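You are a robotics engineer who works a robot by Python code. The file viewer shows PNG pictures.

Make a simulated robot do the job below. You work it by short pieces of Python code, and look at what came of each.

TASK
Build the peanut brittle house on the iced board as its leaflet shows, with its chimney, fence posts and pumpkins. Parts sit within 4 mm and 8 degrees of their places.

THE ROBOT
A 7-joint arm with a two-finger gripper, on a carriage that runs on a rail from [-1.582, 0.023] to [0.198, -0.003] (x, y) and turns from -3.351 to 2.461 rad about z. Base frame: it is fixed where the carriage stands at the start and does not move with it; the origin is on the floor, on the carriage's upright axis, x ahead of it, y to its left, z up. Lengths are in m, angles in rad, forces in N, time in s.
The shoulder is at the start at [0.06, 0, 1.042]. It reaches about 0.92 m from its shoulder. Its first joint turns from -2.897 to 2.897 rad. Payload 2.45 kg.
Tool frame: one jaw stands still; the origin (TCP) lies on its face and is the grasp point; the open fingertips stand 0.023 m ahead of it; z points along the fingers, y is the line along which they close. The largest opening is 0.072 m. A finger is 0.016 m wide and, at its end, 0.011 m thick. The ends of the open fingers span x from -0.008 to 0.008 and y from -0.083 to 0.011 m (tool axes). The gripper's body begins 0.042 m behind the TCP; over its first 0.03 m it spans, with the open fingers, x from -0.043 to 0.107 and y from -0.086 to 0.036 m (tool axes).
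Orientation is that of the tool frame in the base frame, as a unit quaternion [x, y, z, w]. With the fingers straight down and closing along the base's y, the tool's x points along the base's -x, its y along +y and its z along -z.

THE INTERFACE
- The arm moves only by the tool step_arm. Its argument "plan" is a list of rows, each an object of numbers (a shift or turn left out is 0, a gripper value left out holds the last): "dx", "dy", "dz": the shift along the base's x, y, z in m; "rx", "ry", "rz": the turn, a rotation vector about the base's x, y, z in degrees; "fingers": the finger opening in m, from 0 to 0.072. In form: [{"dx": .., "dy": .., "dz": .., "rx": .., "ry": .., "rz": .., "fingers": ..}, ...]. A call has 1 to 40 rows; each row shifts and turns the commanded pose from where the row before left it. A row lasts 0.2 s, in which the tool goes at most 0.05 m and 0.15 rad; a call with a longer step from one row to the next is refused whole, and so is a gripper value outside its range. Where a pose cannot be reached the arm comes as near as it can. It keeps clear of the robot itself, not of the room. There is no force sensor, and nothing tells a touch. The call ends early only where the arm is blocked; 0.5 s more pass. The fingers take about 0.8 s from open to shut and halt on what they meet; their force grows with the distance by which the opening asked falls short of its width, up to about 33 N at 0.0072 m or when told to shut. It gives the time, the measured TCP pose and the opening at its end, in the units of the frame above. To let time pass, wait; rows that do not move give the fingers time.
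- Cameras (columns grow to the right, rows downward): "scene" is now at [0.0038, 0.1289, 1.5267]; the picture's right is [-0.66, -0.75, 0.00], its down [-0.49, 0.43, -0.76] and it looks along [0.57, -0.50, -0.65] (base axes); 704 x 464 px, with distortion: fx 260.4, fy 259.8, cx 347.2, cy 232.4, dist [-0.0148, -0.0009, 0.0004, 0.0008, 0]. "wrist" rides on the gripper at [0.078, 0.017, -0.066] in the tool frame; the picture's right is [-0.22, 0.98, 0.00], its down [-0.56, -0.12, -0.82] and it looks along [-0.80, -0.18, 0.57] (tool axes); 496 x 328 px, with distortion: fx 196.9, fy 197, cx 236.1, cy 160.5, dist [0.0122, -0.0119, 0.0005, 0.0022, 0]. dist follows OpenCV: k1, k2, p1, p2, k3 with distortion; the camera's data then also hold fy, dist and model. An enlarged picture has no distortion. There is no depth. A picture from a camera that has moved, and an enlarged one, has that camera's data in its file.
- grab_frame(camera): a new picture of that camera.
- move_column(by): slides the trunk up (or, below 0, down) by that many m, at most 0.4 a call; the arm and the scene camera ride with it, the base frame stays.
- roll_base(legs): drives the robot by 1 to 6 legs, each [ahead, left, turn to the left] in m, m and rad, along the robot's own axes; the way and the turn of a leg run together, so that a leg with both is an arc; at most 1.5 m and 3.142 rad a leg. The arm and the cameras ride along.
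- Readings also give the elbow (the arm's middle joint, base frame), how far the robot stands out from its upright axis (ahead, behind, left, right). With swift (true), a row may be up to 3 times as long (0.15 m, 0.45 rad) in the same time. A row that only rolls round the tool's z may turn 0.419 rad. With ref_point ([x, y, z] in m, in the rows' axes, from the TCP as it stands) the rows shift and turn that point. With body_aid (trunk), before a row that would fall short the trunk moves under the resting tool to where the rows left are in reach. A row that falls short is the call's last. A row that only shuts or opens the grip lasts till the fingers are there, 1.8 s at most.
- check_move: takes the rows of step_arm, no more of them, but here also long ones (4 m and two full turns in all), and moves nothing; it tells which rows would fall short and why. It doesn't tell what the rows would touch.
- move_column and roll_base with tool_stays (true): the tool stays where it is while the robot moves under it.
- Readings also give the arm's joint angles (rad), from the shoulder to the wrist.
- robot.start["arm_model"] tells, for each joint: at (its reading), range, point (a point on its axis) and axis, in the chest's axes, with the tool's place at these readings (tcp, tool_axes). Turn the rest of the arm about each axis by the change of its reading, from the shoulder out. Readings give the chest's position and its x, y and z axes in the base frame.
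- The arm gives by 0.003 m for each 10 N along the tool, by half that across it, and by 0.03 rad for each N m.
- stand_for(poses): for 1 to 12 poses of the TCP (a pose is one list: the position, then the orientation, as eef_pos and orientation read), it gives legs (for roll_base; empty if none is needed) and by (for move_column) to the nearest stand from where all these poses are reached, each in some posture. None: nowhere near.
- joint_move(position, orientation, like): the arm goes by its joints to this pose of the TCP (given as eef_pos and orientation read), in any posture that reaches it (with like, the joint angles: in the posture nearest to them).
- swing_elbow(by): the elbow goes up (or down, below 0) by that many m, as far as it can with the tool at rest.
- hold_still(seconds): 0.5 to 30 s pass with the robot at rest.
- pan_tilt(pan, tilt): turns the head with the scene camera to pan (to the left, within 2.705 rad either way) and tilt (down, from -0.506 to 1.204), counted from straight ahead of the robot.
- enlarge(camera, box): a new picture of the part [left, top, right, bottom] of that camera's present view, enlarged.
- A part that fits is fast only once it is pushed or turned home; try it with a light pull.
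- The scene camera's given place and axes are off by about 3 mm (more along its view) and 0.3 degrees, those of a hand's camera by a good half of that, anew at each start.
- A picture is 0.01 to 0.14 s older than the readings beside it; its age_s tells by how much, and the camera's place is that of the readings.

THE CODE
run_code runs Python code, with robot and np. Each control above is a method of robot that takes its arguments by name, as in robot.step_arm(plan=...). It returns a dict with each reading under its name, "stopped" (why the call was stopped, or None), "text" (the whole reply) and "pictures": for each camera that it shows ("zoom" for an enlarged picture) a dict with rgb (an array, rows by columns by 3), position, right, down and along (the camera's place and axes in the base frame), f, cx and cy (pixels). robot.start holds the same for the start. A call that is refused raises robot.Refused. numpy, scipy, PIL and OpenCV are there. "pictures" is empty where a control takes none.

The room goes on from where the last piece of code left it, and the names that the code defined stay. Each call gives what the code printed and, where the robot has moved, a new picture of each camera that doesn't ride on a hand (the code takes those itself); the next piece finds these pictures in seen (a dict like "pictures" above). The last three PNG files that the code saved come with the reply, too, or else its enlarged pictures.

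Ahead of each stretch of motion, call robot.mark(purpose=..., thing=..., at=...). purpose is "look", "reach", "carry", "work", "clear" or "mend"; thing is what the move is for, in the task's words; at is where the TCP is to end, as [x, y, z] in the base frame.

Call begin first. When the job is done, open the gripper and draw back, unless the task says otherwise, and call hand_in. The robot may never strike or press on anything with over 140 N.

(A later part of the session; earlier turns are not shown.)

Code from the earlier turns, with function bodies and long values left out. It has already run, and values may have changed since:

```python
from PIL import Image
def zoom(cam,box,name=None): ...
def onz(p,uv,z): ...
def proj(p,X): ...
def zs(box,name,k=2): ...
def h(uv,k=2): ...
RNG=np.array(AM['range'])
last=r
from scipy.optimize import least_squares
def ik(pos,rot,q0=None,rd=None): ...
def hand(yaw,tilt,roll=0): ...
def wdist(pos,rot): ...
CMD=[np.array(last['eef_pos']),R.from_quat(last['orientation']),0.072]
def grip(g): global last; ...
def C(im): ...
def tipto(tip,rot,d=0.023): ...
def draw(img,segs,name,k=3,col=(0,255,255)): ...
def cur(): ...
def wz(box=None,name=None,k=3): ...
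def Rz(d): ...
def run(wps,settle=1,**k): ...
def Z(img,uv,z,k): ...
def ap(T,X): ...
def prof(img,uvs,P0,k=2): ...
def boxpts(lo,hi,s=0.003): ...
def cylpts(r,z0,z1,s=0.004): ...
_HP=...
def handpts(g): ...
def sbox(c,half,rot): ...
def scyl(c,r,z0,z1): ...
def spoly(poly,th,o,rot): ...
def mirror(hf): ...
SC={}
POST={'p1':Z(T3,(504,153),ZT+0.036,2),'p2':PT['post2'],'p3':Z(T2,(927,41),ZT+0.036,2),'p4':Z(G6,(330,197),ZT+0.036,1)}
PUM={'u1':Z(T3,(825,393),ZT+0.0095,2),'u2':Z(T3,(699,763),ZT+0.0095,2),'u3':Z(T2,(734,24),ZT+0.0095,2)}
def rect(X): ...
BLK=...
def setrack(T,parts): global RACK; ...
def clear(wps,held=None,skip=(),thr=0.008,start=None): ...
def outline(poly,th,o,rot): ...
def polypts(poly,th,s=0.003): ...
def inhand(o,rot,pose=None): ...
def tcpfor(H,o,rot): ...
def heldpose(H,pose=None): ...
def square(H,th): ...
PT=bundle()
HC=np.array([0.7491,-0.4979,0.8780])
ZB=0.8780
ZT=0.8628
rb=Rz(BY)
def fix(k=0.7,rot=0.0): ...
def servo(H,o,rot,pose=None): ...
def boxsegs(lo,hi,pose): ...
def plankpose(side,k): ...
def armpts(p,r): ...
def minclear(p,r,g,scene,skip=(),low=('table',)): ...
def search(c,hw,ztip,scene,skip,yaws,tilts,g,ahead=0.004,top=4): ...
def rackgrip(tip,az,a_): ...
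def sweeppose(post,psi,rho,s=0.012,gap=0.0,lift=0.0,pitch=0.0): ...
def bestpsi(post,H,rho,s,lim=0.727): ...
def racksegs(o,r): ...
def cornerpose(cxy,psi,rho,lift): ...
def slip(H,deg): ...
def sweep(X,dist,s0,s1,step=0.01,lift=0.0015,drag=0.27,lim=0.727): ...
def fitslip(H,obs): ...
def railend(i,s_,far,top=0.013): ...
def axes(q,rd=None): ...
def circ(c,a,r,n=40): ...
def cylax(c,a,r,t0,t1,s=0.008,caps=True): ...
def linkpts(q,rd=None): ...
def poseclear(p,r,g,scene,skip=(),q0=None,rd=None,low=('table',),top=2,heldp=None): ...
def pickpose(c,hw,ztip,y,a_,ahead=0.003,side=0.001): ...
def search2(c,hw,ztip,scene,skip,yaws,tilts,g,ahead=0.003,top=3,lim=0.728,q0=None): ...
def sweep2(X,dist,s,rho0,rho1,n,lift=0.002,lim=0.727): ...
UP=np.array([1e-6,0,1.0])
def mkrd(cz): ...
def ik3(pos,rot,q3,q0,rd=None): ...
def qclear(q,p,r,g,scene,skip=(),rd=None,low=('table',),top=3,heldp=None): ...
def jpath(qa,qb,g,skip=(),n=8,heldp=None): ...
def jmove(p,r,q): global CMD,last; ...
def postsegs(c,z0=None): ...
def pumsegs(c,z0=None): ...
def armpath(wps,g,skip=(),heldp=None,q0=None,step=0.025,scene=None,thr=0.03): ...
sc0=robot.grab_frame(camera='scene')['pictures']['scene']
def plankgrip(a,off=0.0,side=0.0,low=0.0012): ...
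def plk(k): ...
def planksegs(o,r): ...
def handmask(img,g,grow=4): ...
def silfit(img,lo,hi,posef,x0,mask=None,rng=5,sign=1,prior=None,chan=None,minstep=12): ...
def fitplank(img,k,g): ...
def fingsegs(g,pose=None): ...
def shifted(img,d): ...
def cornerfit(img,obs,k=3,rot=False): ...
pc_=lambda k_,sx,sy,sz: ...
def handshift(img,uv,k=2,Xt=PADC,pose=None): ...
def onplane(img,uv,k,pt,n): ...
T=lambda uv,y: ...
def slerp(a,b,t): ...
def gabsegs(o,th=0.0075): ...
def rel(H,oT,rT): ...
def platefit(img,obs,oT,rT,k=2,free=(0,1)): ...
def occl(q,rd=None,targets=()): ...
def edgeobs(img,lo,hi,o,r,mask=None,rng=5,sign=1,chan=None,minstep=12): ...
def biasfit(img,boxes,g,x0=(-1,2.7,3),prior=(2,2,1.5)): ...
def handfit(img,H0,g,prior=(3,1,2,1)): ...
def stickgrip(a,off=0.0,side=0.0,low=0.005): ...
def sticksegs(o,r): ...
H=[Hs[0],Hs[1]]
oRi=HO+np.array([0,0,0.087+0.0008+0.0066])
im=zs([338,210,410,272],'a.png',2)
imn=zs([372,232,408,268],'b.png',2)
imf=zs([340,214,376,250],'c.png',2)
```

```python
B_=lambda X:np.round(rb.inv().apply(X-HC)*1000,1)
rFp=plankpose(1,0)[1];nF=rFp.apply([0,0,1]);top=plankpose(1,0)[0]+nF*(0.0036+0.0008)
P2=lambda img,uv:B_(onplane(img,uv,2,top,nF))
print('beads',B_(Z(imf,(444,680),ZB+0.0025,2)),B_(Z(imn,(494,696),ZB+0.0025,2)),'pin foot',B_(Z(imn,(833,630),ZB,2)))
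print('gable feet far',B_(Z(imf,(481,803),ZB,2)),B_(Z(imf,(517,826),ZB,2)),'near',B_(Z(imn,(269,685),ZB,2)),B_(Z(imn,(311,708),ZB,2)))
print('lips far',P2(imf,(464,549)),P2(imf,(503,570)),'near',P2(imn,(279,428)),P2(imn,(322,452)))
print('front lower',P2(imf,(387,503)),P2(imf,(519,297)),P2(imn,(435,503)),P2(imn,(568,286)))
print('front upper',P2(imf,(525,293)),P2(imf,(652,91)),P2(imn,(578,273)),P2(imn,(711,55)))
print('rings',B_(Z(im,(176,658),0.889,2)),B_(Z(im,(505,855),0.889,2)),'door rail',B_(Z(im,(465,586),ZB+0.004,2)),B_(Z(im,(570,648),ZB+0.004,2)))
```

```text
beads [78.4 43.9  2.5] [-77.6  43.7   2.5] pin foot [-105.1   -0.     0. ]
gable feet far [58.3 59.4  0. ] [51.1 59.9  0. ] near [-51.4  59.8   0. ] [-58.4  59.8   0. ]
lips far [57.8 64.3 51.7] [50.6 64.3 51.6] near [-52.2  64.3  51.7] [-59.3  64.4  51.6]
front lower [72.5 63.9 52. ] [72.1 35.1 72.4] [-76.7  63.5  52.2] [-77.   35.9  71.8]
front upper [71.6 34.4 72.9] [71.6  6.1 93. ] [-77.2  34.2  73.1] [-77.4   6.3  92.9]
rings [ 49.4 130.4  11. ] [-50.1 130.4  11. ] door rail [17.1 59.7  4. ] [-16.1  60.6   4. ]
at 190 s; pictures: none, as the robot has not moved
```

```python
BW=0.01265;BH=0.0325;BLP=boxpts((-BW,-BW,0),(BW,BW,BH))
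def blockgrip(a,ztip=0.017,ahead=0.005,side=0.0):
    r=hand(0,a);p=tipto([ahead,-BW-side,ztip],r);return [r.inv().apply(-p),r.inv()]
def blocksegs(o,r): return boxsegs((-BW,-BW,0),(BW,BW,BH),(o,r))+[circ(o+r.apply([0,0,BH]),r.apply(UP),0.0035)]
def blk(k): return np.r_[BLK[k][0][:2],ZT],Rz(BLK[k][1])
PIN=np.array(PT['pin']);print(PIN);oC=np.r_[PIN[:2],ZB]
for a_ in (42,46,50):
    G=blockgrip(a_,side=0.002);pg,rg=tcpfor(G,*blk('b3'));pC,rC=tcpfor(blockgrip(a_),oC,rb);print(a_,wdist(pg,rg),wdist(pg+[0,0,0.03],rg))
    wps=[(CMD[0]+np.array([-0.02,-0.045,0.0]),slerp(CMD[1],rg,0.3)),(pg+np.array([-0.012,0,0.09]),slerp(CMD[1],rg,0.85)),(pg+np.array([-0.004,0,0.04]),rg,None,0.025)]
    clear(wps+[(pg,rg)],thr=0.025);q1=armpath(wps+[(pg,rg)],0.028);print(np.round(axes(q1)[0][3],3))
    q1=armpath(wps+[(pg,rg),(pg+[-0.02,0,0.08],rg),(pC+[-0.02,0,0.11],rC),(pC,rC)],0.046);print(np.round(axes(q1)[0][3],3),qclear(q1,pC,rC,0.034,SC,top=6,low=()),occl(q1,targets=[oC+[0,0,0.01],oC+[0,0,0.09]]))
```

```text
[ 0.6441 -0.5006  0.9745]
42 0.7378516322131008 0.7374412779897789
clearance [(('fix', 'b3'), (0.0014, '38/41')), (('mov', 'board'), (0.0099, '41/41')), (('mov', 'b3'), (0.0107, '41/41')), (('fix', 'table'), (0.0111, '41/41')), (('mov', 'table'), (0.0111, '41/41')), (('mov', 'ridge'), (0.0176, '3/41')), (('mov', 'gn'), (0.0222, '34/41')), (('fix', 'ridge'), (0.0236, '1/41'))]
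arm [] end q [ 0.48  1.65  2.11  0.21  2.37 -1.71 -0.89] ik err 0.0009
[ 0.428 -0.403  1.028]
arm [(('elbow', 'other'), (-0.0299, '25/27')), (('fore2', 'other'), (-0.0296, '27/27'))] end q [ 1.08  1.87  1.88  1.71  1.81 -1.28  0.16] ik err 0.0009
[ 0.198 -0.432  0.934] [(-0.0299, 'elbow', 'other'), (-0.0296, 'fore2', 'other'), (0.01, 'fix', 'pin'), (0.0104, 'fix', 'board'), (0.0104, 'mov', 'board'), (0.0186, 'mov', 'pin')] [0.001, 0.027]
46 0.7386254315816537 0.738632861148312
clearance [(('fix', 'b3'), (0.0014, '38/41')), (('mov', 'board'), (0.0098, '41/41')), (('mov', 'b3'), (0.0107, '41/41')), (('fix', 'table'), (0.0114, '41/41')), (('mov', 'table'), (0.0114, '41/41')), (('mov', 'ridge'), (0.0176, '3/41')), (('mov', 'gn'), (0.0221, '34/41')), (('body', 'rl'), (0.023, '41/41')), (('fix', 'ridge'), (0.0236, '1/41'))]
arm [] end q [ 0.47  1.63  2.04  0.21  2.37 -1.71 -0.87] ik err 0.0011
[ 0.433 -0.4    1.033]
arm [(('elbow', 'other'), (-0.03, '27/27')), (('fore2', 'other'), (-0.0173, '27/27'))] end q [ 1.07  1.8   1.83  1.69  1.85 -1.29  0.19] ik err 0.0011
[ 0.201 -0.439  0.96 ] [(-0.03, 'elbow', 'other'), (-0.0173, 'fore2', 'other'), (0.01, 'fix', 'pin'), (0.0107, 'fix', 'board'), (0.0107, 'mov', 'board'), (0.0186, 'mov', 'pin')] [0.001, 0.028]
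50 0.7397664424219911 0.740161273586654
clearance [(('fix', 'b3'), (0.0014, '38/41')), (('mov', 'board'), (0.0097, '41/41')), (('mov', 'b3'), (0.0107, '41/41')), (('fix', 'table'), (0.0119, '41/41')), (('mov', 'table'), (0.0119, '41/41')), (('mov', 'ridge'), (0.0175, '3/41')), (('body', 'rl'), (0.0212, '41/41')), (('mov', 'gn'), (0.022, '34/41')), (('fix', 'ridge'), (0.0236, '1/41'))]
arm [] end q [ 0.46  1.61  1.96  0.21  2.38 -1.71 -0.84] ik err 0.0013
[ 0.438 -0.398  1.039]
arm [(('elbow', 'other'), (-0.0074, '27/27')), (('fore2', 'other'), (0.0113, '27/27'))] end q [ 1.05  1.72  1.78  1.67  1.89 -1.29  0.21] ik err 0.0013
[ 0.206 -0.444  0.987] [(-0.0074, 'elbow', 'other'), (0.01, 'fix', 'pin'), (0.0112, 'fix', 'board'), (0.0112, 'mov', 'board'), (0.0113, 'fore2', 'other'), (0.0186, 'mov', 'pin')] [0.0, 0.023]
at 190 s; pictures: none, as the robot has not moved
```

```python
print(list(SC.keys()))
print(BLK, BW, BH)
print(PUM, POST)
print(cur())
print(last.keys())
```

```text
['table', 'roomwall', 'backwall', 'board', 'pin', 'f1', 'f2', 'f3', 'f4', 'pk1', 'pk2', 'pk3', 'rails_f', 'rails_r', 'p1', 'p2', 'p3', 'u1', 'u2', 'b1', 'b2', 'b3', 'leaflet', 'leafleg', 'wr', 'wf', 'gn', 'gf', 'door', 'p4', 'rack', 'other', 'red', 'leaflet2', 'u3', 'rl', 'fl', 'fu', 'ru', 'ridge']
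{'b1': (array([ 0.3592, -0.3797,  0.896 ]), np.float64(10.26823646749205)), 'b2': (array([ 0.3863, -0.7115,  0.896 ]), np.float64(55.76334788591461)), 'b3': (array([ 0.7115, -0.6274,  0.8953]), 21.8)} 0.01265 0.0325
{'u1': array([ 0.4329, -0.8031,  0.87  ]), 'u2': array([ 0.4047, -0.6234,  0.87  ]), 'u3': array([ 0.5993, -0.6562,  0.87  ])} {'p1': array([ 0.5464, -0.8131,  0.899 ]), 'p2': array([ 0.9046, -0.5757,  0.899 ]), 'p3': array([ 0.7714, -0.6635,  0.899 ]), 'p4': array([ 0.922 , -0.5955,  0.899 ])}
(array([ 0.7324, -0.5144,  1.0229]), Rotation.from_matrix(array([[ 0.9384,  0.0324,  0.3439],
                            [ 0.0315, -0.9995,  0.0081],
                            [ 0.344 ,  0.0033, -0.939 ]])))
dict_keys(['stopped', 'text', 't', 'eef_pos', 'orientation', 'finger_gap', 'joint angles', 'elbow', "joints allow a turn about the tool's z of", 'trunk travel left (down, up)', 'robot x, y, heading', 'stands out', 'chest position', 'chest axes', 'head pan, tilt', 'pictures'])
at 190 s; pictures: none, as the robot has not moved
```

```python
w0=wz(None,'w0.png',k=3)
s0=robot.grab_frame(camera='scene')['pictures']['scene']
Image.fromarray(s0['rgb']).resize((1408,928),Image.LANCZOS).save('s0.png')
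z0=zs([320,190,480,300],'z0.png',k=2)
```

```text
at 190 s; pictures: w0.png, s0.png, z0.png
```

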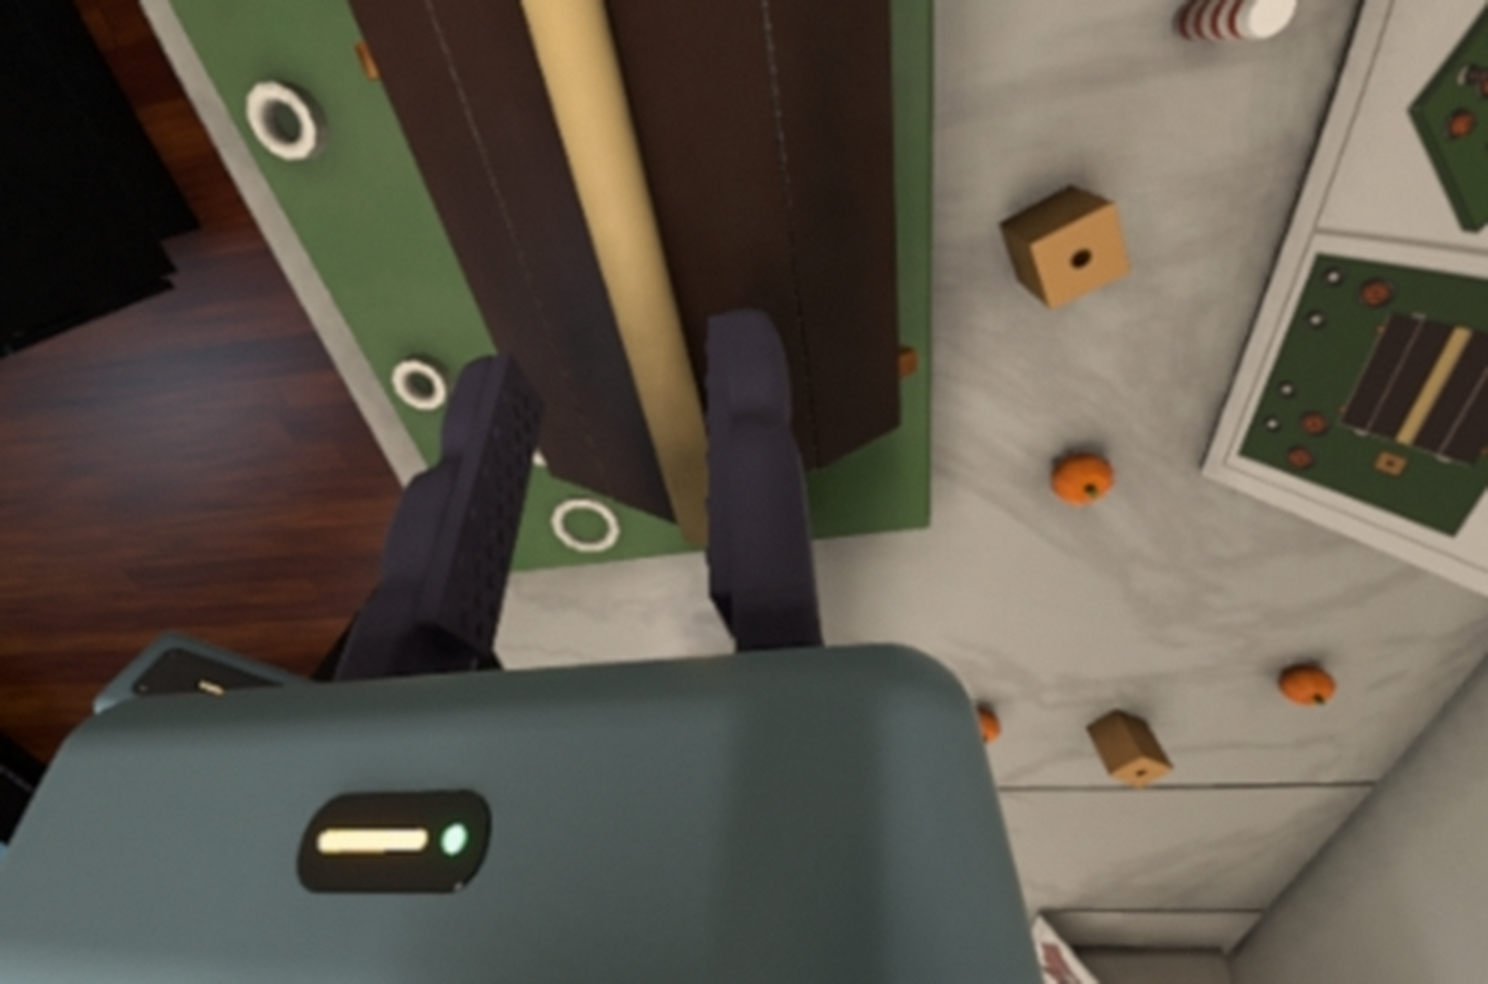

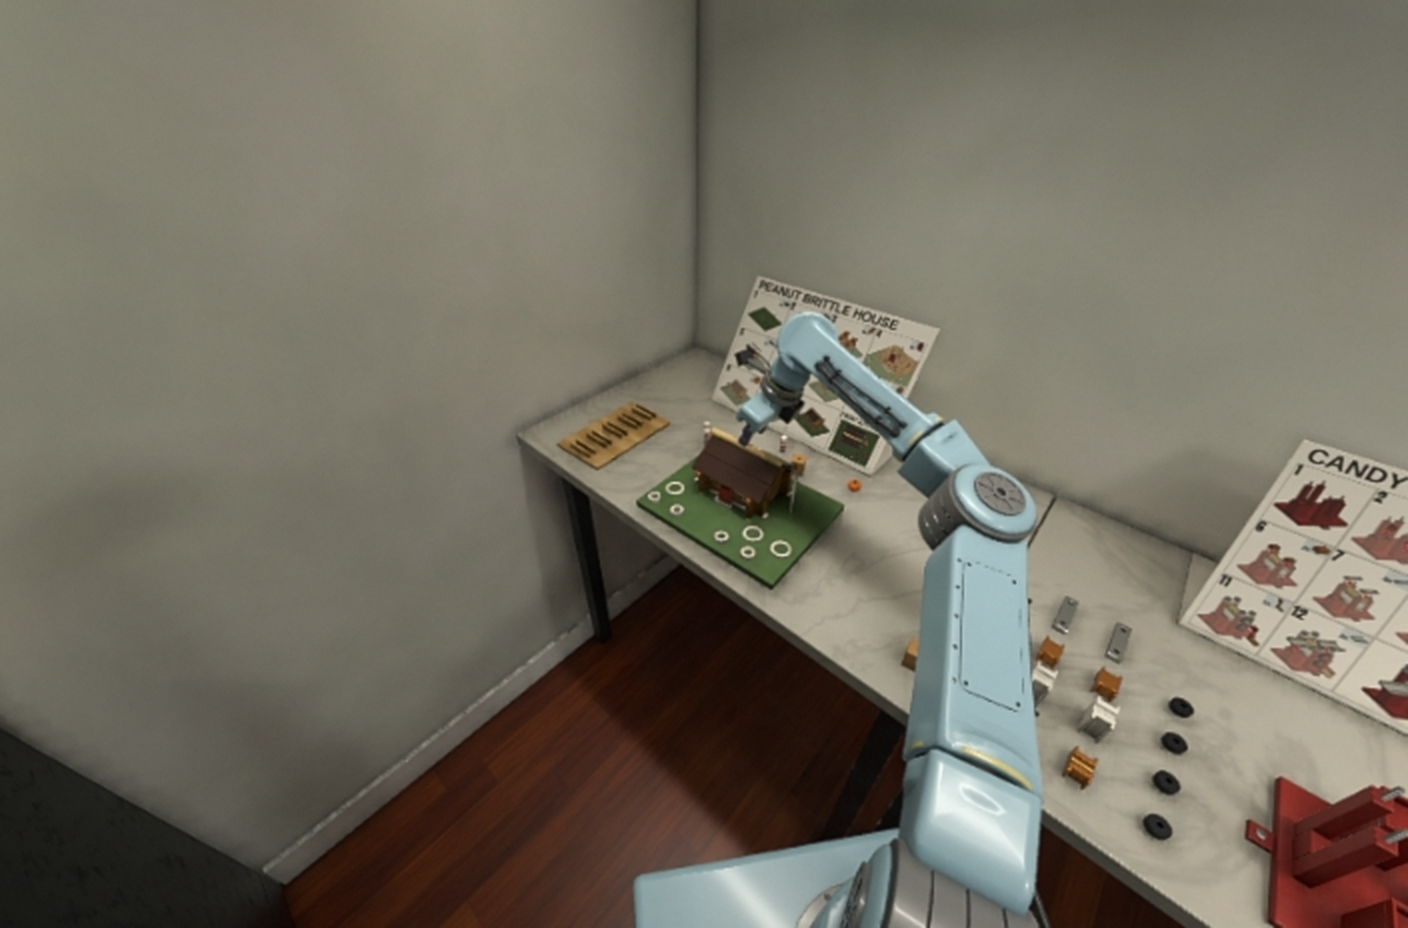

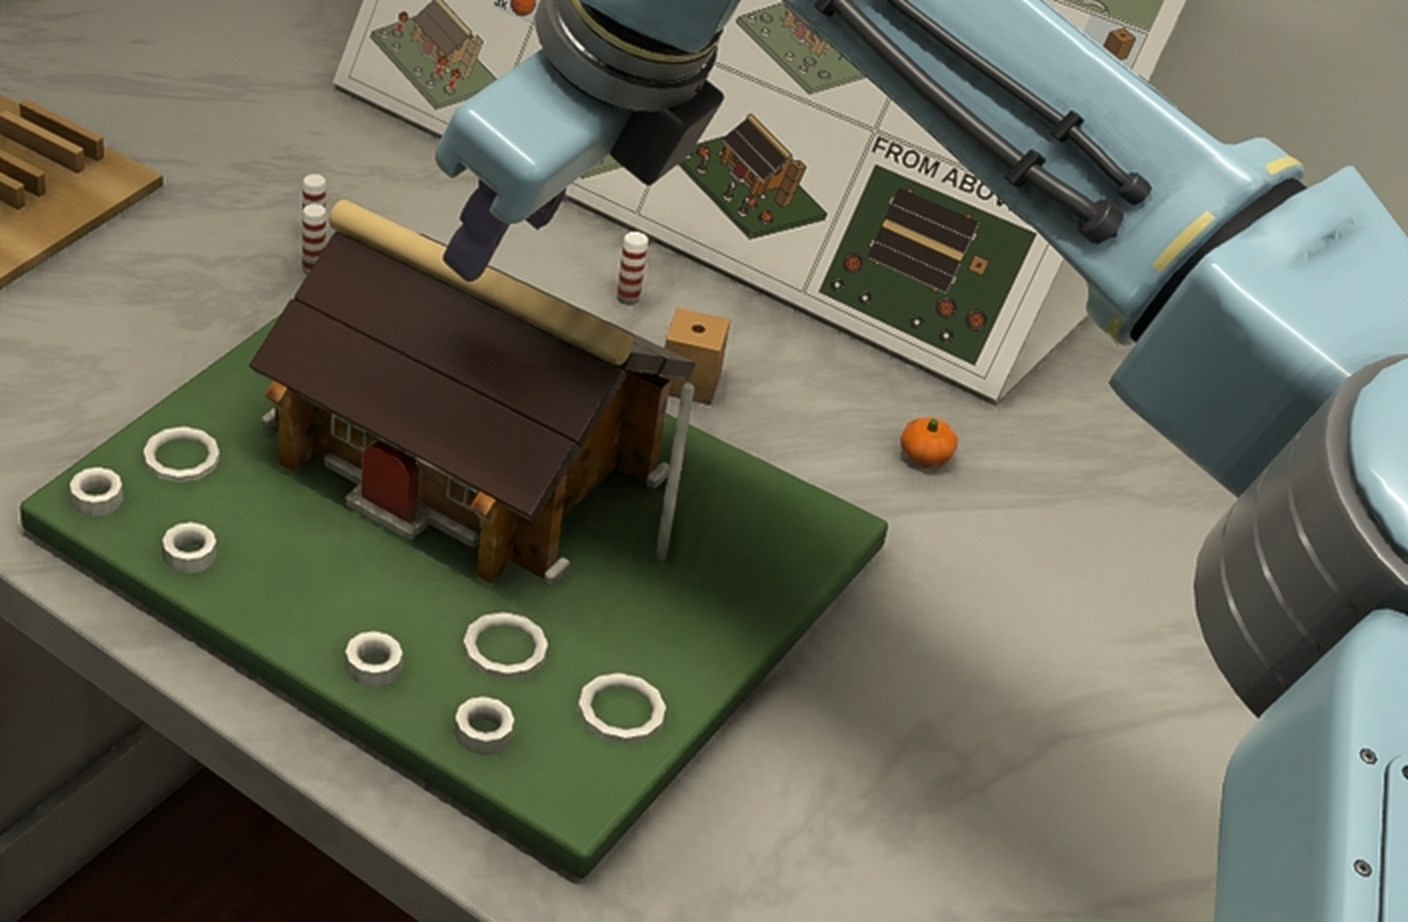

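```python
oC=np.r_[PIN[:2],ZB];print(oC,BLP.shape)
print({k:(np.round(v.min(0),3),np.round(v.max(0),3)) for k,v in _HP.items()})
qn=np.array(last['joint angles'])
for a in (42,45,48,51,54):
    H=blockgrip(a,0.016,0.005)
    p,r=tcpfor(H,oC,rb)
    for q3 in (1.3,):
        q,e=ik3(p,r,q3,qn)
        print(a,q3,np.round(q,2),round(e,4),np.round(axes(q)[0][3],3),qclear(q,p,r,0.036,SC,top=5,low=()))
```

```text
[ 0.6441 -0.5006  0.878 ] (450, 3)
{'body': (array([-0.021, -0.081, -0.1  ]), array([ 0.021,  0.029, -0.044])), 'box': (array([-0.043, -0.016, -0.091]), array([-0.02 ,  0.016, -0.043])), 'cam': (array([ 0.066,  0.   , -0.1  ]), array([ 0.107,  0.036, -0.05 ])), 'ring': (array([-0.037, -0.037, -0.125]), array([ 0.037,  0.037, -0.088]))}
42 1.3 [ 1.09  1.36  1.3   1.71  2.16 -0.54 -0.21] 0.0 [ 0.193 -0.439  1.118] [(0.0094, 'fix', 'board'), (0.0094, 'mov', 'board'), (0.01, 'fix', 'pin'), (0.0194, 'cam', 'pin'), (0.0206, 'mov', 'pin')]
45 1.3 [ 1.07  1.34  1.3   1.69  2.16 -0.59 -0.17] 0.0 [ 0.2   -0.439  1.124] [(0.0096, 'fix', 'board'), (0.0096, 'mov', 'board'), (0.0101, 'fix', 'pin'), (0.0191, 'cam', 'pin'), (0.0204, 'mov', 'wf')]
48 1.3 [ 1.05  1.33  1.3   1.68  2.17 -0.66 -0.13] 0.0 [ 0.207 -0.438  1.13 ] [(0.0099, 'fix', 'board'), (0.0099, 'mov', 'board'), (0.01, 'fix', 'pin'), (0.0198, 'cam', 'pin'), (0.0201, 'mov', 'wf')]
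51 1.3 [ 1.03  1.31  1.3   1.66  2.18 -0.72 -0.09] 0.0 [ 0.215 -0.438  1.135] [(0.01, 'fix', 'pin'), (0.0103, 'fix', 'board'), (0.0103, 'mov', 'board'), (0.0184, 'body', 'pin'), (0.0198, 'mov', 'wf')]
54 1.3 [ 1.01  1.3   1.3   1.64  2.19 -0.78 -0.05] 0.0 [ 0.223 -0.437  1.14 ] [(0.01, 'fix', 'pin'), (0.0106, 'fix', 'board'), (0.0106, 'mov', 'board'), (0.015, 'body', 'pin'), (0.018, 'cam', 'ridge')]
at 190 s; pictures: none, as the robot has not moved
```

```python
print(sc0['position'],s0['position'])
H=blockgrip(50,0.016,0.005)
ob2=np.r_[0.386,-0.7133,ZT];rb2=Rz(55.76-90)
pP,rP=tcpfor(H,ob2,rb2)
pU,rU=tcpfor(H,oC+[0,0,0.102],rb);pD,rD=tcpfor(H,oC,rb)
T_=[np.r_[PIN[:2],0.9745],np.r_[PIN[:2],0.96],np.r_[PIN[:2],0.93],np.r_[PIN[:2],0.89]]
for q3 in (0.6,0.8,1.0,1.2,1.4,1.5):
    q,e=ik3(pP+[0,0,0.06],rP,q3,qn)
    q1,e1=ik(pP,rP,q)
    qq=q1
    for t in np.linspace(0,1,10): qq,e2=ik(pP+(pU-pP)*t,slerp(rP,rU,t),qq)
    qd=qq
    for t in np.linspace(0,1,4): qd,e3=ik(pU+(pD-pU)*t,rU,qd)
    print(q3,'pick',np.round(q1,2),np.round(axes(q1)[0][3],3),qclear(q1,pP,rP,0.04,SC,top=2,skip=('b2',)))
    print('    up',np.round(qq,2),np.round(axes(qq)[0][3],3),occl(qq,targets=T_),' down',np.round(qd,2),np.round(axes(qd)[0][3],3),occl(qd,targets=T_))
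print(RNG)
```

```text
[0.3222 0.1135 1.5312] [0.3224 0.1134 1.5289]
0.6 pick [ 1.28  1.16  0.88  1.39  2.8  -0.48 -0.58] [ 0.118 -0.405  1.18 ] [(0.0351, 'mov', 'u2'), (0.036, 'body', 'u2')]
    up [ 0.98  0.96  1.1   1.62  2.86 -0.63 -0.54] [ 0.24  -0.385  1.262] [0.003, 0.011, 0.029, 0.051]  down [ 0.93  1.09  0.97  1.67  2.72 -0.43 -0.61] [ 0.253 -0.413  1.21 ] [0.028, 0.02, 0.007, 0.001]
0.8 pick [ 1.28  1.16  0.88  1.39  2.8  -0.48 -0.58] [ 0.118 -0.405  1.18 ] [(0.0351, 'mov', 'u2'), (0.036, 'body', 'u2')]
    up [ 0.98  0.96  1.1   1.62  2.86 -0.63 -0.54] [ 0.24  -0.385  1.262] [0.003, 0.011, 0.029, 0.051]  down [ 0.93  1.09  0.97  1.67  2.72 -0.43 -0.61] [ 0.253 -0.413  1.21 ] [0.028, 0.02, 0.007, 0.001]
1.0 pick [ 1.31  1.2   0.95  1.39  2.66 -0.51 -0.46] [ 0.108 -0.406  1.169] [(0.0351, 'mov', 'u2'), (0.036, 'body', 'u2')]
    up [ 1.    1.    1.17  1.62  2.74 -0.67 -0.43] [ 0.232 -0.393  1.248] [0.003, 0.011, 0.029, 0.051]  down [ 0.95  1.13  1.03  1.67  2.58 -0.46 -0.49] [ 0.244 -0.418  1.198] [0.028, 0.02, 0.007, 0.001]
1.2 pick [ 1.37  1.3   1.14  1.39  2.35 -0.63 -0.21] [ 0.084 -0.407  1.135] [(0.0351, 'mov', 'u2'), (0.036, 'body', 'u2')]
    up [ 1.05  1.13  1.35  1.62  2.48 -0.79 -0.19] [ 0.214 -0.413  1.209] [0.003, 0.011, 0.029, 0.051]  down [ 1.02  1.25  1.21  1.67  2.28 -0.6  -0.21] [ 0.222 -0.432  1.159] [0.028, 0.02, 0.007, 0.001]
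1.4 pick [ 1.41  1.43  1.35  1.39  2.12 -0.81 -0.03] [ 0.066 -0.407  1.091] [(0.0351, 'mov', 'u2'), (0.036, 'body', 'u2')]
    up [ 1.07  1.26  1.51  1.62  2.3  -0.95 -0.01] [ 0.204 -0.429  1.165] [0.003, 0.011, 0.029, 0.051]  down [ 1.06  1.39  1.39  1.67  2.09 -0.8  -0.01] [ 0.205 -0.443  1.107] [0.028, 0.02, 0.007, 0.001]
1.5 pick [ 1.43  1.5   1.45  1.39  2.03 -0.91  0.04] [ 0.061 -0.407  1.066] [(0.0239, 'elbow', 'red'), (0.0351, 'mov', 'u2')]
    up [ 1.07  1.32  1.59  1.62  2.24 -1.04  0.06] [ 0.202 -0.435  1.141] [0.003, 0.011, 0.029, 0.051]  down [ 1.07  1.47  1.48  1.67  2.02 -0.91  0.05] [ 0.201 -0.446  1.079] [0.028, 0.02, 0.007, 0.001]
[[-2.8623  2.8623]
 [-1.4661  2.0595]
 [-2.5656  2.5656]
 [ 0.0349  2.5656]
 [-2.8623  2.8623]
 [-2.8623  2.8623]
 [-3.002   3.002 ]]
at 190 s; pictures: none, as the robot has not moved
```

```python
for dz in (0.07,0.10,0.13):
    pA=pP+[0,0,dz]-rP.apply([0,-0.005,0])
    qA,e=ik3(pA,rP,1.25,qn)
    print(dz,np.round(qA,2),e,np.round(axes(qA)[0][3],3))
    jpath(qn,qA,0.038,n=10)
```

```text
0.07 [ 1.39  1.24  1.25  1.35  2.42 -0.79 -0.16] 8.193408782583195e-16 [ 0.082 -0.397  1.163]
0.0 [ 0.733 -0.515  1.024] [(0.0198, 'fix', 'ridge'), (0.0227, 'mov', 'ridge')]
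0.1 [ 0.709 -0.539  1.02 ] [(0.0134, 'mov', 'ridge'), (0.0248, 'mov', 'fu')]
0.2 [ 0.682 -0.564  1.015] [(0.0135, 'mov', 'ridge'), (0.0229, 'mov', 'ru')]
0.3 [ 0.653 -0.588  1.01 ] [(0.0349, 'mov', 'ridge'), (0.0357, 'mov', 'ru')]
0.4 [ 0.621 -0.611  1.004] [(0.03, '', '')]
0.5 [ 0.586 -0.634  0.998] [(0.03, '', '')]
0.6 [ 0.549 -0.655  0.992] [(0.03, '', '')]
0.7 [ 0.508 -0.675  0.986] [(0.03, '', '')]
0.8 [ 0.465 -0.694  0.979] [(0.03, '', '')]
0.9 [ 0.418 -0.709  0.973] [(0.03, '', '')]
1.0 [ 0.368 -0.722  0.966] [(0.03, '', '')]
0.1 [ 1.39  1.19  1.25  1.33  2.5  -0.82 -0.18] 7.347176764539245e-15 [ 0.086 -0.392  1.183]
0.0 [ 0.733 -0.515  1.024] [(0.0198, 'fix', 'ridge'), (0.0227, 'mov', 'ridge')]
0.1 [ 0.708 -0.539  1.022] [(0.0164, 'mov', 'ridge'), (0.0278, 'mov', 'fu')]
0.2 [ 0.681 -0.562  1.021] [(0.0175, 'mov', 'ridge'), (0.0279, 'mov', 'ru')]
0.3 [ 0.652 -0.586  1.018] [(0.0366, 'mov', 'ridge'), (0.0416, 'mov', 'ru')]
0.4 [ 0.621 -0.609  1.016] [(0.03, '', '')]
0.5 [ 0.586 -0.631  1.013] [(0.03, '', '')]
0.6 [ 0.549 -0.653  1.01 ] [(0.03, '', '')]
0.7 [ 0.509 -0.673  1.006] [(0.03, '', '')]
0.8 [ 0.465 -0.692  1.003] [(0.03, '', '')]
0.9 [ 0.418 -0.708  1.   ] [(0.03, '', '')]
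1.0 [ 0.368 -0.722  0.996] [(0.03, '', '')]
0.13 [ 1.38  1.14  1.25  1.31  2.58 -0.87 -0.19] 3.049933964308821e-16 [ 0.092 -0.386  1.201]
0.0 [ 0.733 -0.515  1.024] [(0.0198, 'fix', 'ridge'), (0.0227, 'mov', 'ridge')]
0.1 [ 0.708 -0.538  1.025] [(0.0191, 'mov', 'ridge'), (0.0306, 'mov', 'fu')]
0.2 [ 0.681 -0.562  1.026] [(0.0221, 'mov', 'ridge'), (0.033, 'mov', 'ru')]
0.3 [ 0.652 -0.585  1.027] [(0.0404, 'mov', 'ridge'), (0.0457, 'mov', 'pin')]
0.4 [ 0.62  -0.607  1.027] [(0.03, '', '')]
0.5 [ 0.586 -0.63   1.027] [(0.03, '', '')]
0.6 [ 0.549 -0.651  1.027] [(0.03, '', '')]
0.7 [ 0.508 -0.672  1.027] [(0.03, '', '')]
0.8 [ 0.465 -0.691  1.026] [(0.03, '', '')]
0.9 [ 0.418 -0.708  1.026] [(0.03, '', '')]
1.0 [ 0.368 -0.722  1.026] [(0.03, '', '')]
at 190 s; pictures: none, as the robot has not moved
```

```python
robot.mark(purpose='reach',thing='chimney block',at=[float(v) for v in pP])
pA=pP+[0,0,0.115]+rP.apply([0,0.005,0])
qA,e=ik3(pA,rP,1.25,qn)
jmove(pA,rP,qA)
wa=wz();draw(wa,blocksegs(ob2,rb2)+pumsegs(PUM['u1'])+pumsegs(PUM['u2']),'a.png')
```

```text
t 192.4 err mm [ 0.1 -0.9  0.1] rot err [ 0.15 -0.12  0.25] q [1.384, 1.176, 1.257, 1.316, 2.529, -0.85, -0.187] elbow [0.0881, -0.3903, 1.1931] chest z 1.0469 None
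at 192 s; pictures: scene, a.png
```

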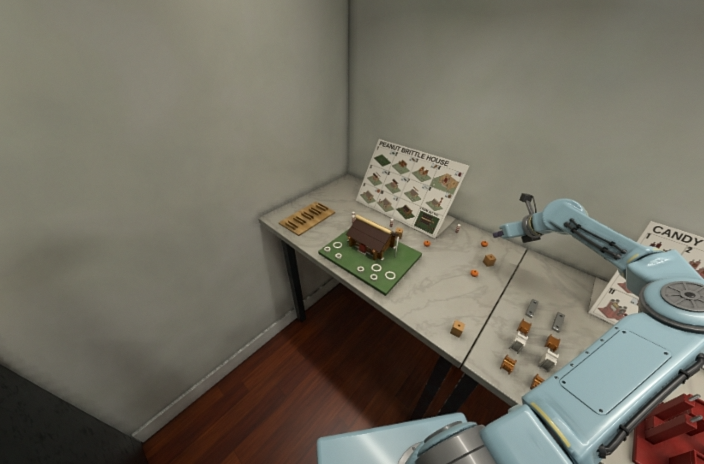

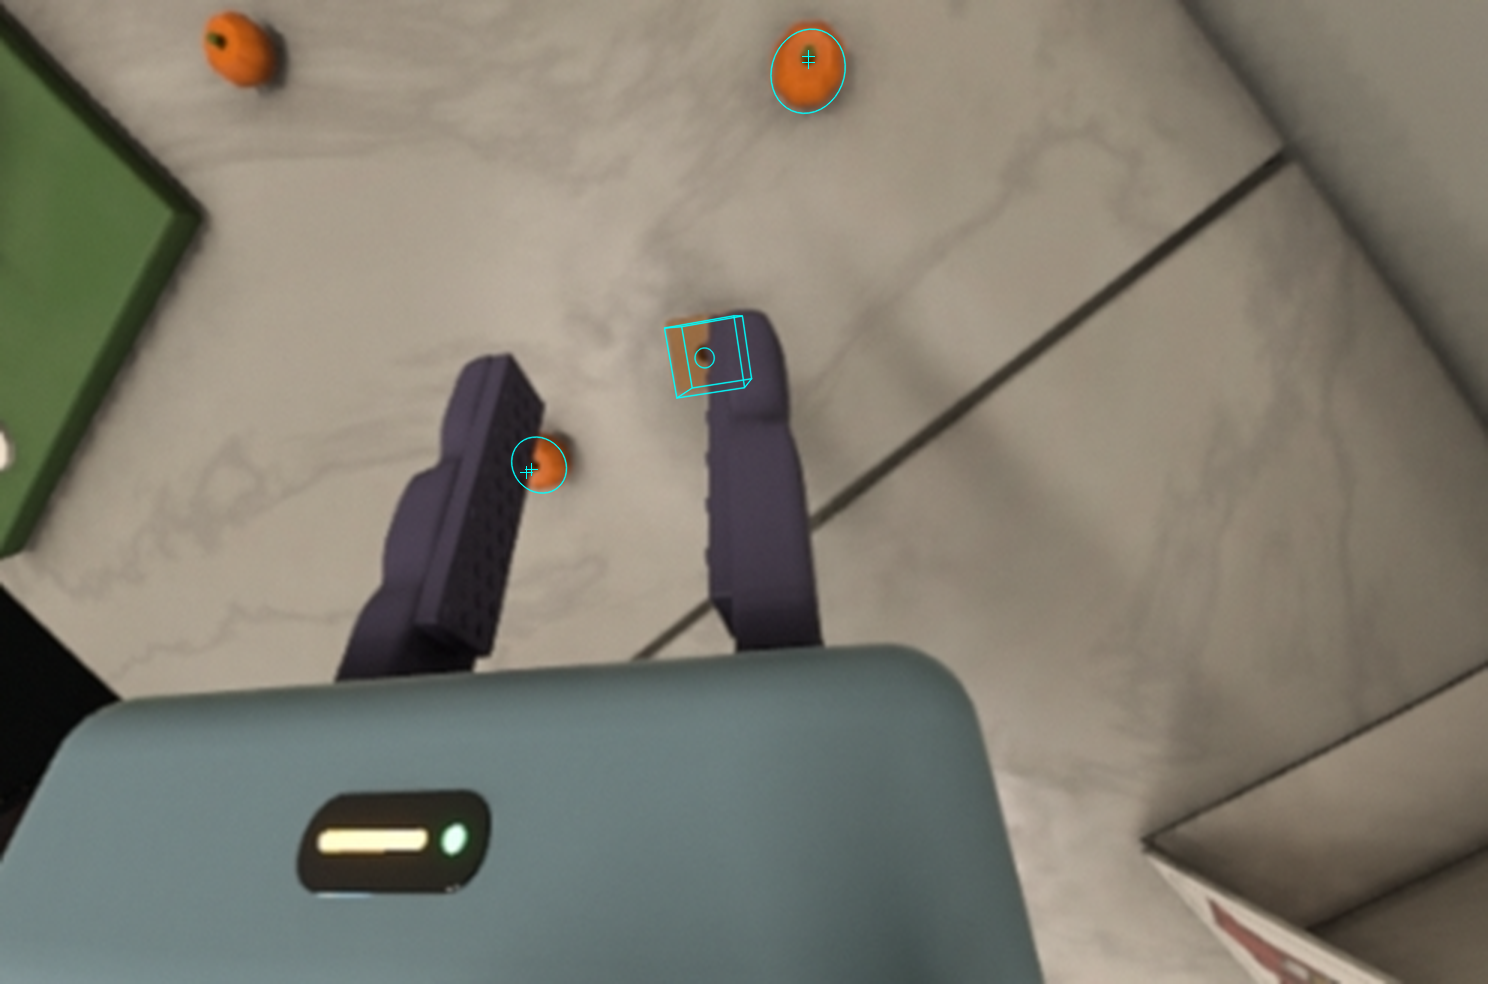

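```python
zref=zs([370,215,440,275],'zref.png')
run([(pP+[0,0,0.028]+rP.apply([0,0.005,0]),rP)])
wb=wz();draw(wb,blocksegs(ob2,rb2),'a.png')
wbz=wz([170,70,290,170]);draw(wbz,blocksegs(ob2,rb2),'b.png',k=2)
```

```text
t 193.6 pos [ 0.3675 -0.7237  0.9249] err mm [-0.5 -1.3  0.5] rot err deg [ 0.22 -0.01 -0.17] gap 0.0373 q [1.372, 1.278, 1.171, 1.363, 2.395, -0.689, -0.208] elbow [0.0857, -0.4029, 1.1504] chest z 1.0469
at 194 s; pictures: scene, zref.png, a.png, b.png
```

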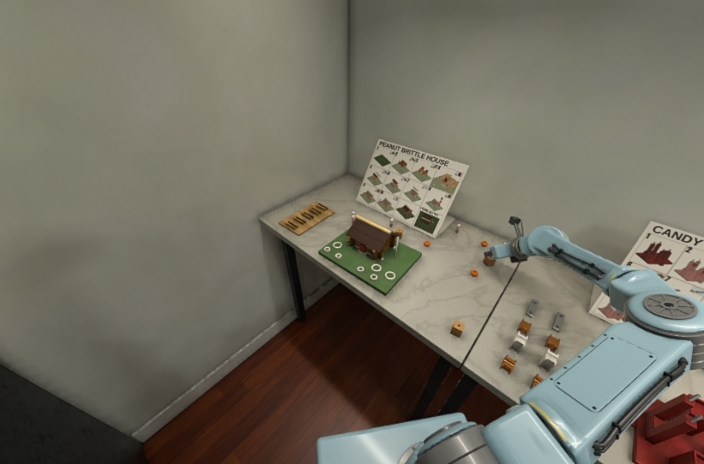

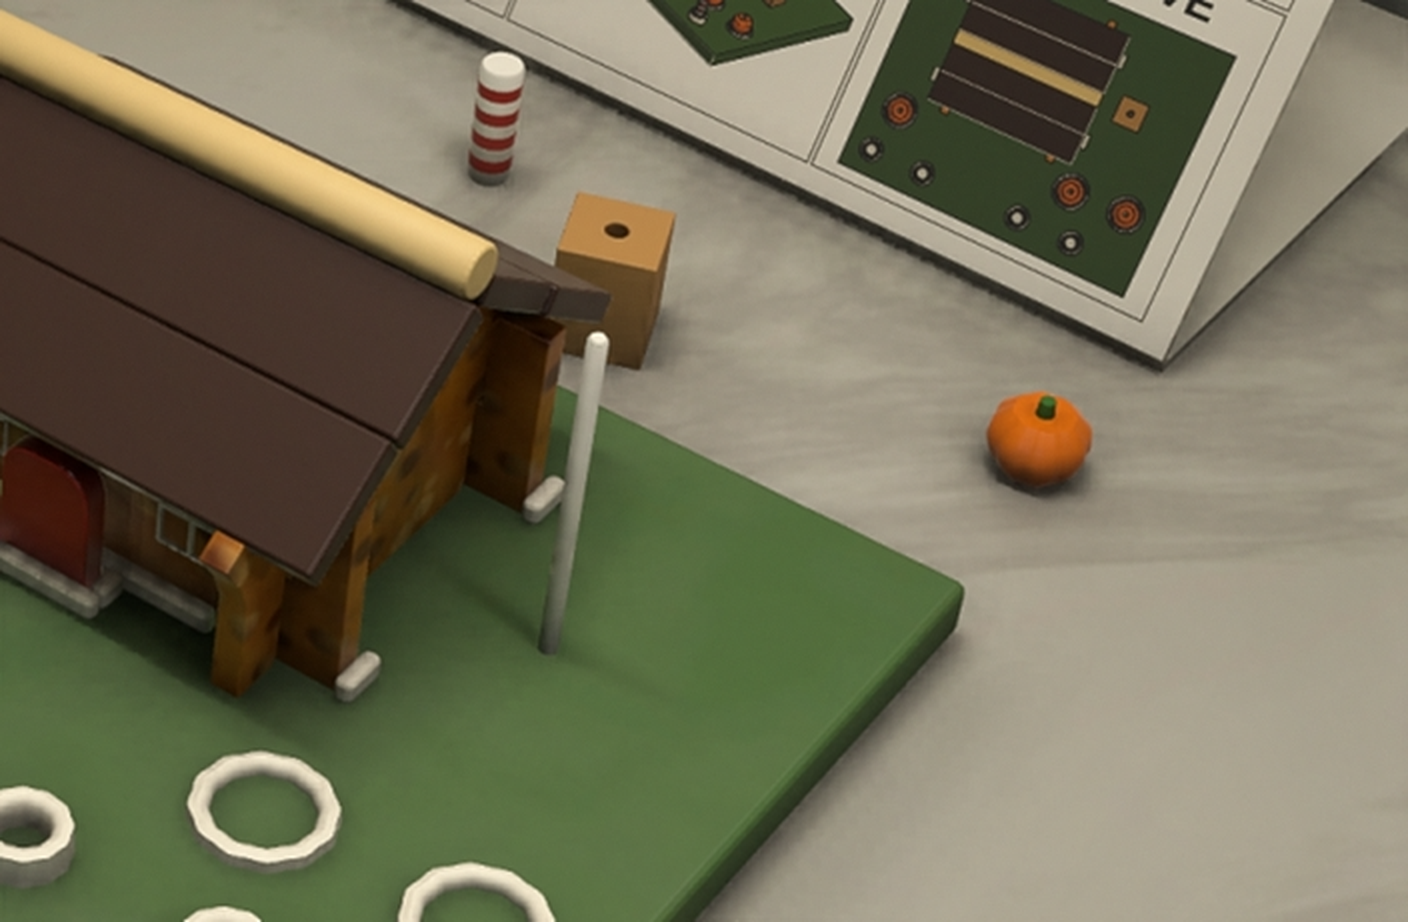

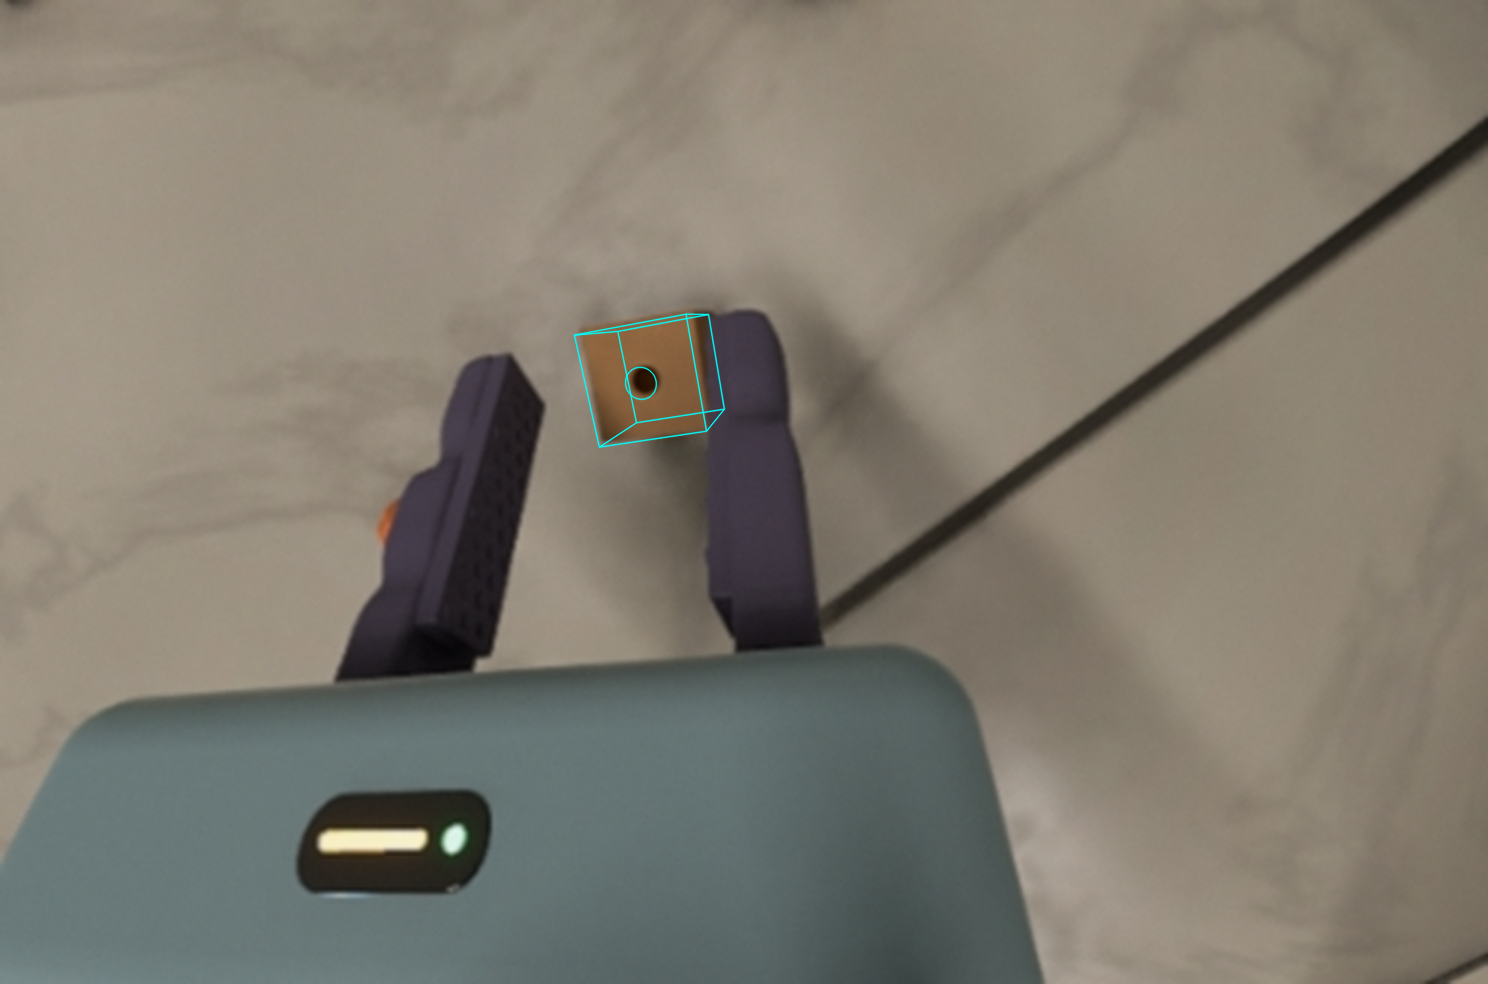

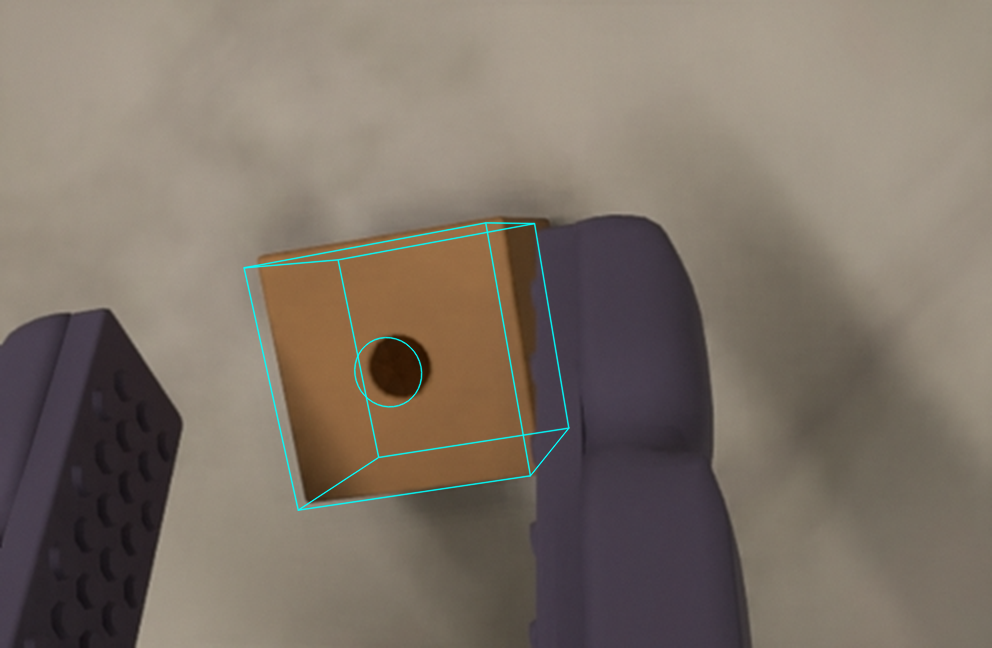

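```python
def topfit(img,obs,o0,r0,k=2,free='xyzr'):
    """obs: ((sx,sy,sz),uv) in block axes"""
    def P(x):
        d=dict(zip(free,x));return o0+0.001*np.array([d.get('x',0),d.get('y',0),d.get('z',0)]),Rz(d.get('r',0))*r0
    def f(x):
        o,r=P(x);return np.concatenate([proj(C(img),o+r.apply(np.array(s_)*[BW,BW,BH]))[0]-h(uv,k) for s_,uv in obs])
    s=least_squares(f,np.zeros(len(free)));print('topfit',dict(zip(free,np.round(s.x,2))),'res',np.round(s.fun,1));return P(s.x)
ob,rb_=topfit(wbz,[((1,1,1),(257.5,257)),((1,-1,1),(501,215.5)),((-1,1,1),(308,502)),((0,0,1),(401,366)),((1,-1,0),(549,219))],ob2,rb2)
print(ob,rb_.as_euler('xyz',degrees=True))
# hole size
g_=wbz['rgb'].astype(float).mean(2)
from scipy import ndimage as ni
def hole(img,uv,k=2,rad=25):
    g_=img['rgb'].astype(float)[:,:,0];u,v=[int(round(t)) for t in h(uv,k)];sub=g_[v-rad:v+rad+1,u-rad:u+rad+1]
    lo=np.percentile(sub,8);hi=np.percentile(sub,70);m=sub<(lo+hi)/2;lab,n=ni.label(m);m=lab==lab[rad,rad];m=ni.binary_fill_holes(m)
    w=np.clip((hi-sub)/(hi-np.percentile(sub[m],75)),0,1)*ni.binary_dilation(m,iterations=2);w[ni.binary_erosion(m,iterations=2)]=1
    cy,cx=ni.center_of_mass(m);return np.array([u-rad+cx,v-rad+cy]),m
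c_,m_=hole(wbz,(401,366));print(c_*2+0.5)
vv,uu=np.nonzero(m_);X=np.array([onz(C(wbz),(u+c_[0]-uu.mean(),v+c_[1]-vv.mean()),ob[2]+BH) for u,v in zip(uu[::3],vv[::3])]);print('hole diam',4*np.sqrt(np.linalg.eigvalsh(np.cov(X[:,:2].T)))*1000)
```

```text
topfit {'x': np.float64(-0.52), 'y': np.float64(-1.61), 'z': np.float64(0.42), 'r': np.float64(-0.95)} res [ 0.   0.2  0.6  0.3 -0.2  0.2 -0.1 -0.4 -0.6 -0.4]
[ 0.3855 -0.7149  0.8632] [  0.       0.     -35.1881]
[399.6984 366.2676]
hole diam [6.3241 6.4731]
at 194 s; pictures: none, as the robot has not moved
```

```python
pP,rP=tcpfor(H,ob,rb_)
ey=rP.apply([0,1,0]);off=np.array([0.0003,0.001,-0.0005])
run([(pP+off+[0,0,0.012]+ey*0.003,rP),(pP+off+ey*0.0012,rP)])
H1=inhand(ob,rb_);print('in hand',np.round(H1[0]*1000,1),np.round(H[0]*1000,1),np.round((H1[1]*H[1].inv()).as_rotvec(degrees=True),2))
wc=wz([170,70,290,170]);draw(wc,blocksegs(ob,rb_),'a.png',k=2)
```

```text
t 194.5 pos [ 0.3694 -0.7205  0.8973] err mm [-0.4 -0.9  0.9] rot err deg [0.15 0.   0.29] gap 0.0373 q [1.365, 1.304, 1.133, 1.382, 2.344, -0.621, -0.201] elbow [0.085, -0.4067, 1.1382] chest z 1.0469
in hand [-14.2 -13.7  32.6] [-14.1 -12.6  32. ] [-0.28  0.09  0.14]
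at 195 s; pictures: scene, a.png
```

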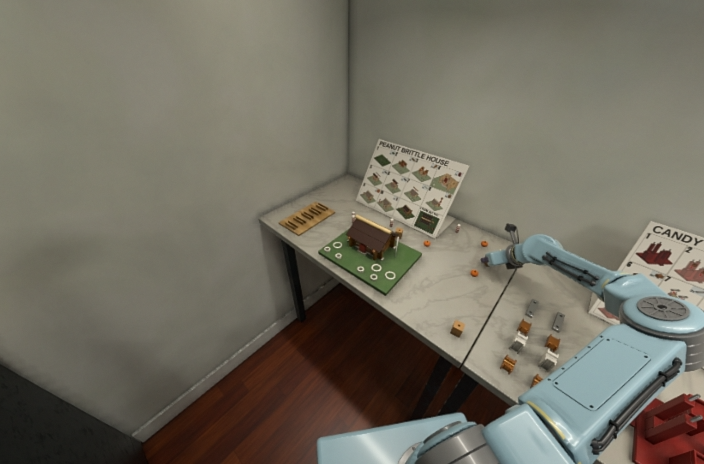

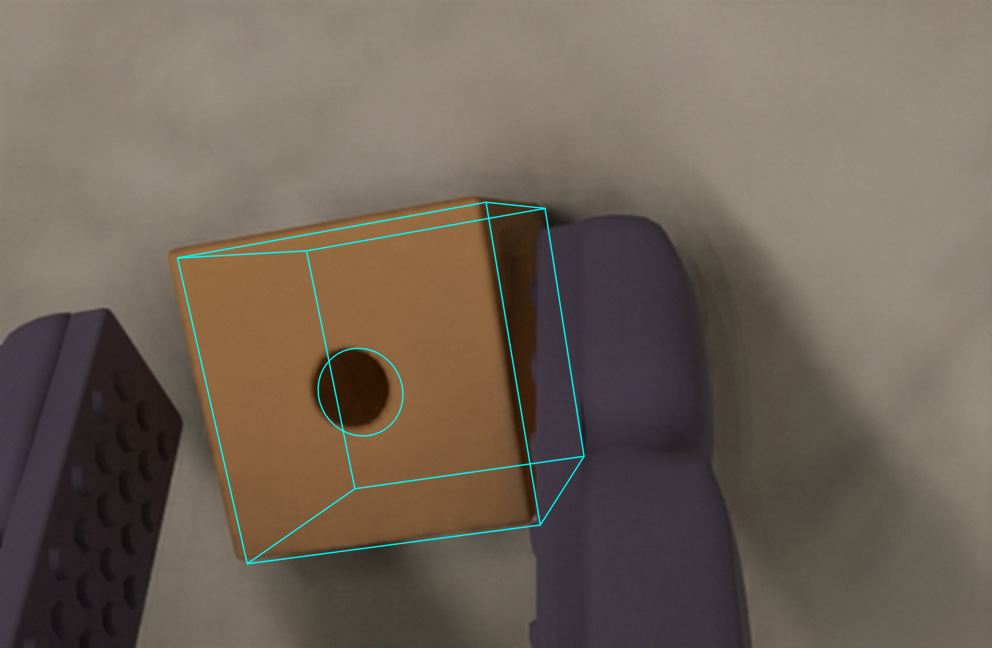

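```python
run([(CMD[0]-ey*0.0012,CMD[1],0.0205)],settle=4)
wc=wz([170,70,290,170]);H1=inhand(ob,rb_);H1=square(H1,2*BW);draw(wc,blocksegs(*heldpose(H1)),'a.png',k=2);print(np.round(H1[0]*1000,1))
```

```text
t 195.6 pos [ 0.3704 -0.7192  0.8963] err mm [-0.1 -0.6 -0. ] rot err deg [ 0.15 -0.03 -0.2 ] gap 0.0248 q [1.363, 1.297, 1.124, 1.391, 2.337, -0.609, -0.187] elbow [0.0873, -0.4084, 1.1391] chest z 1.0469
[-13.7 -12.6  31.7]
at 196 s; pictures: scene, a.png
```

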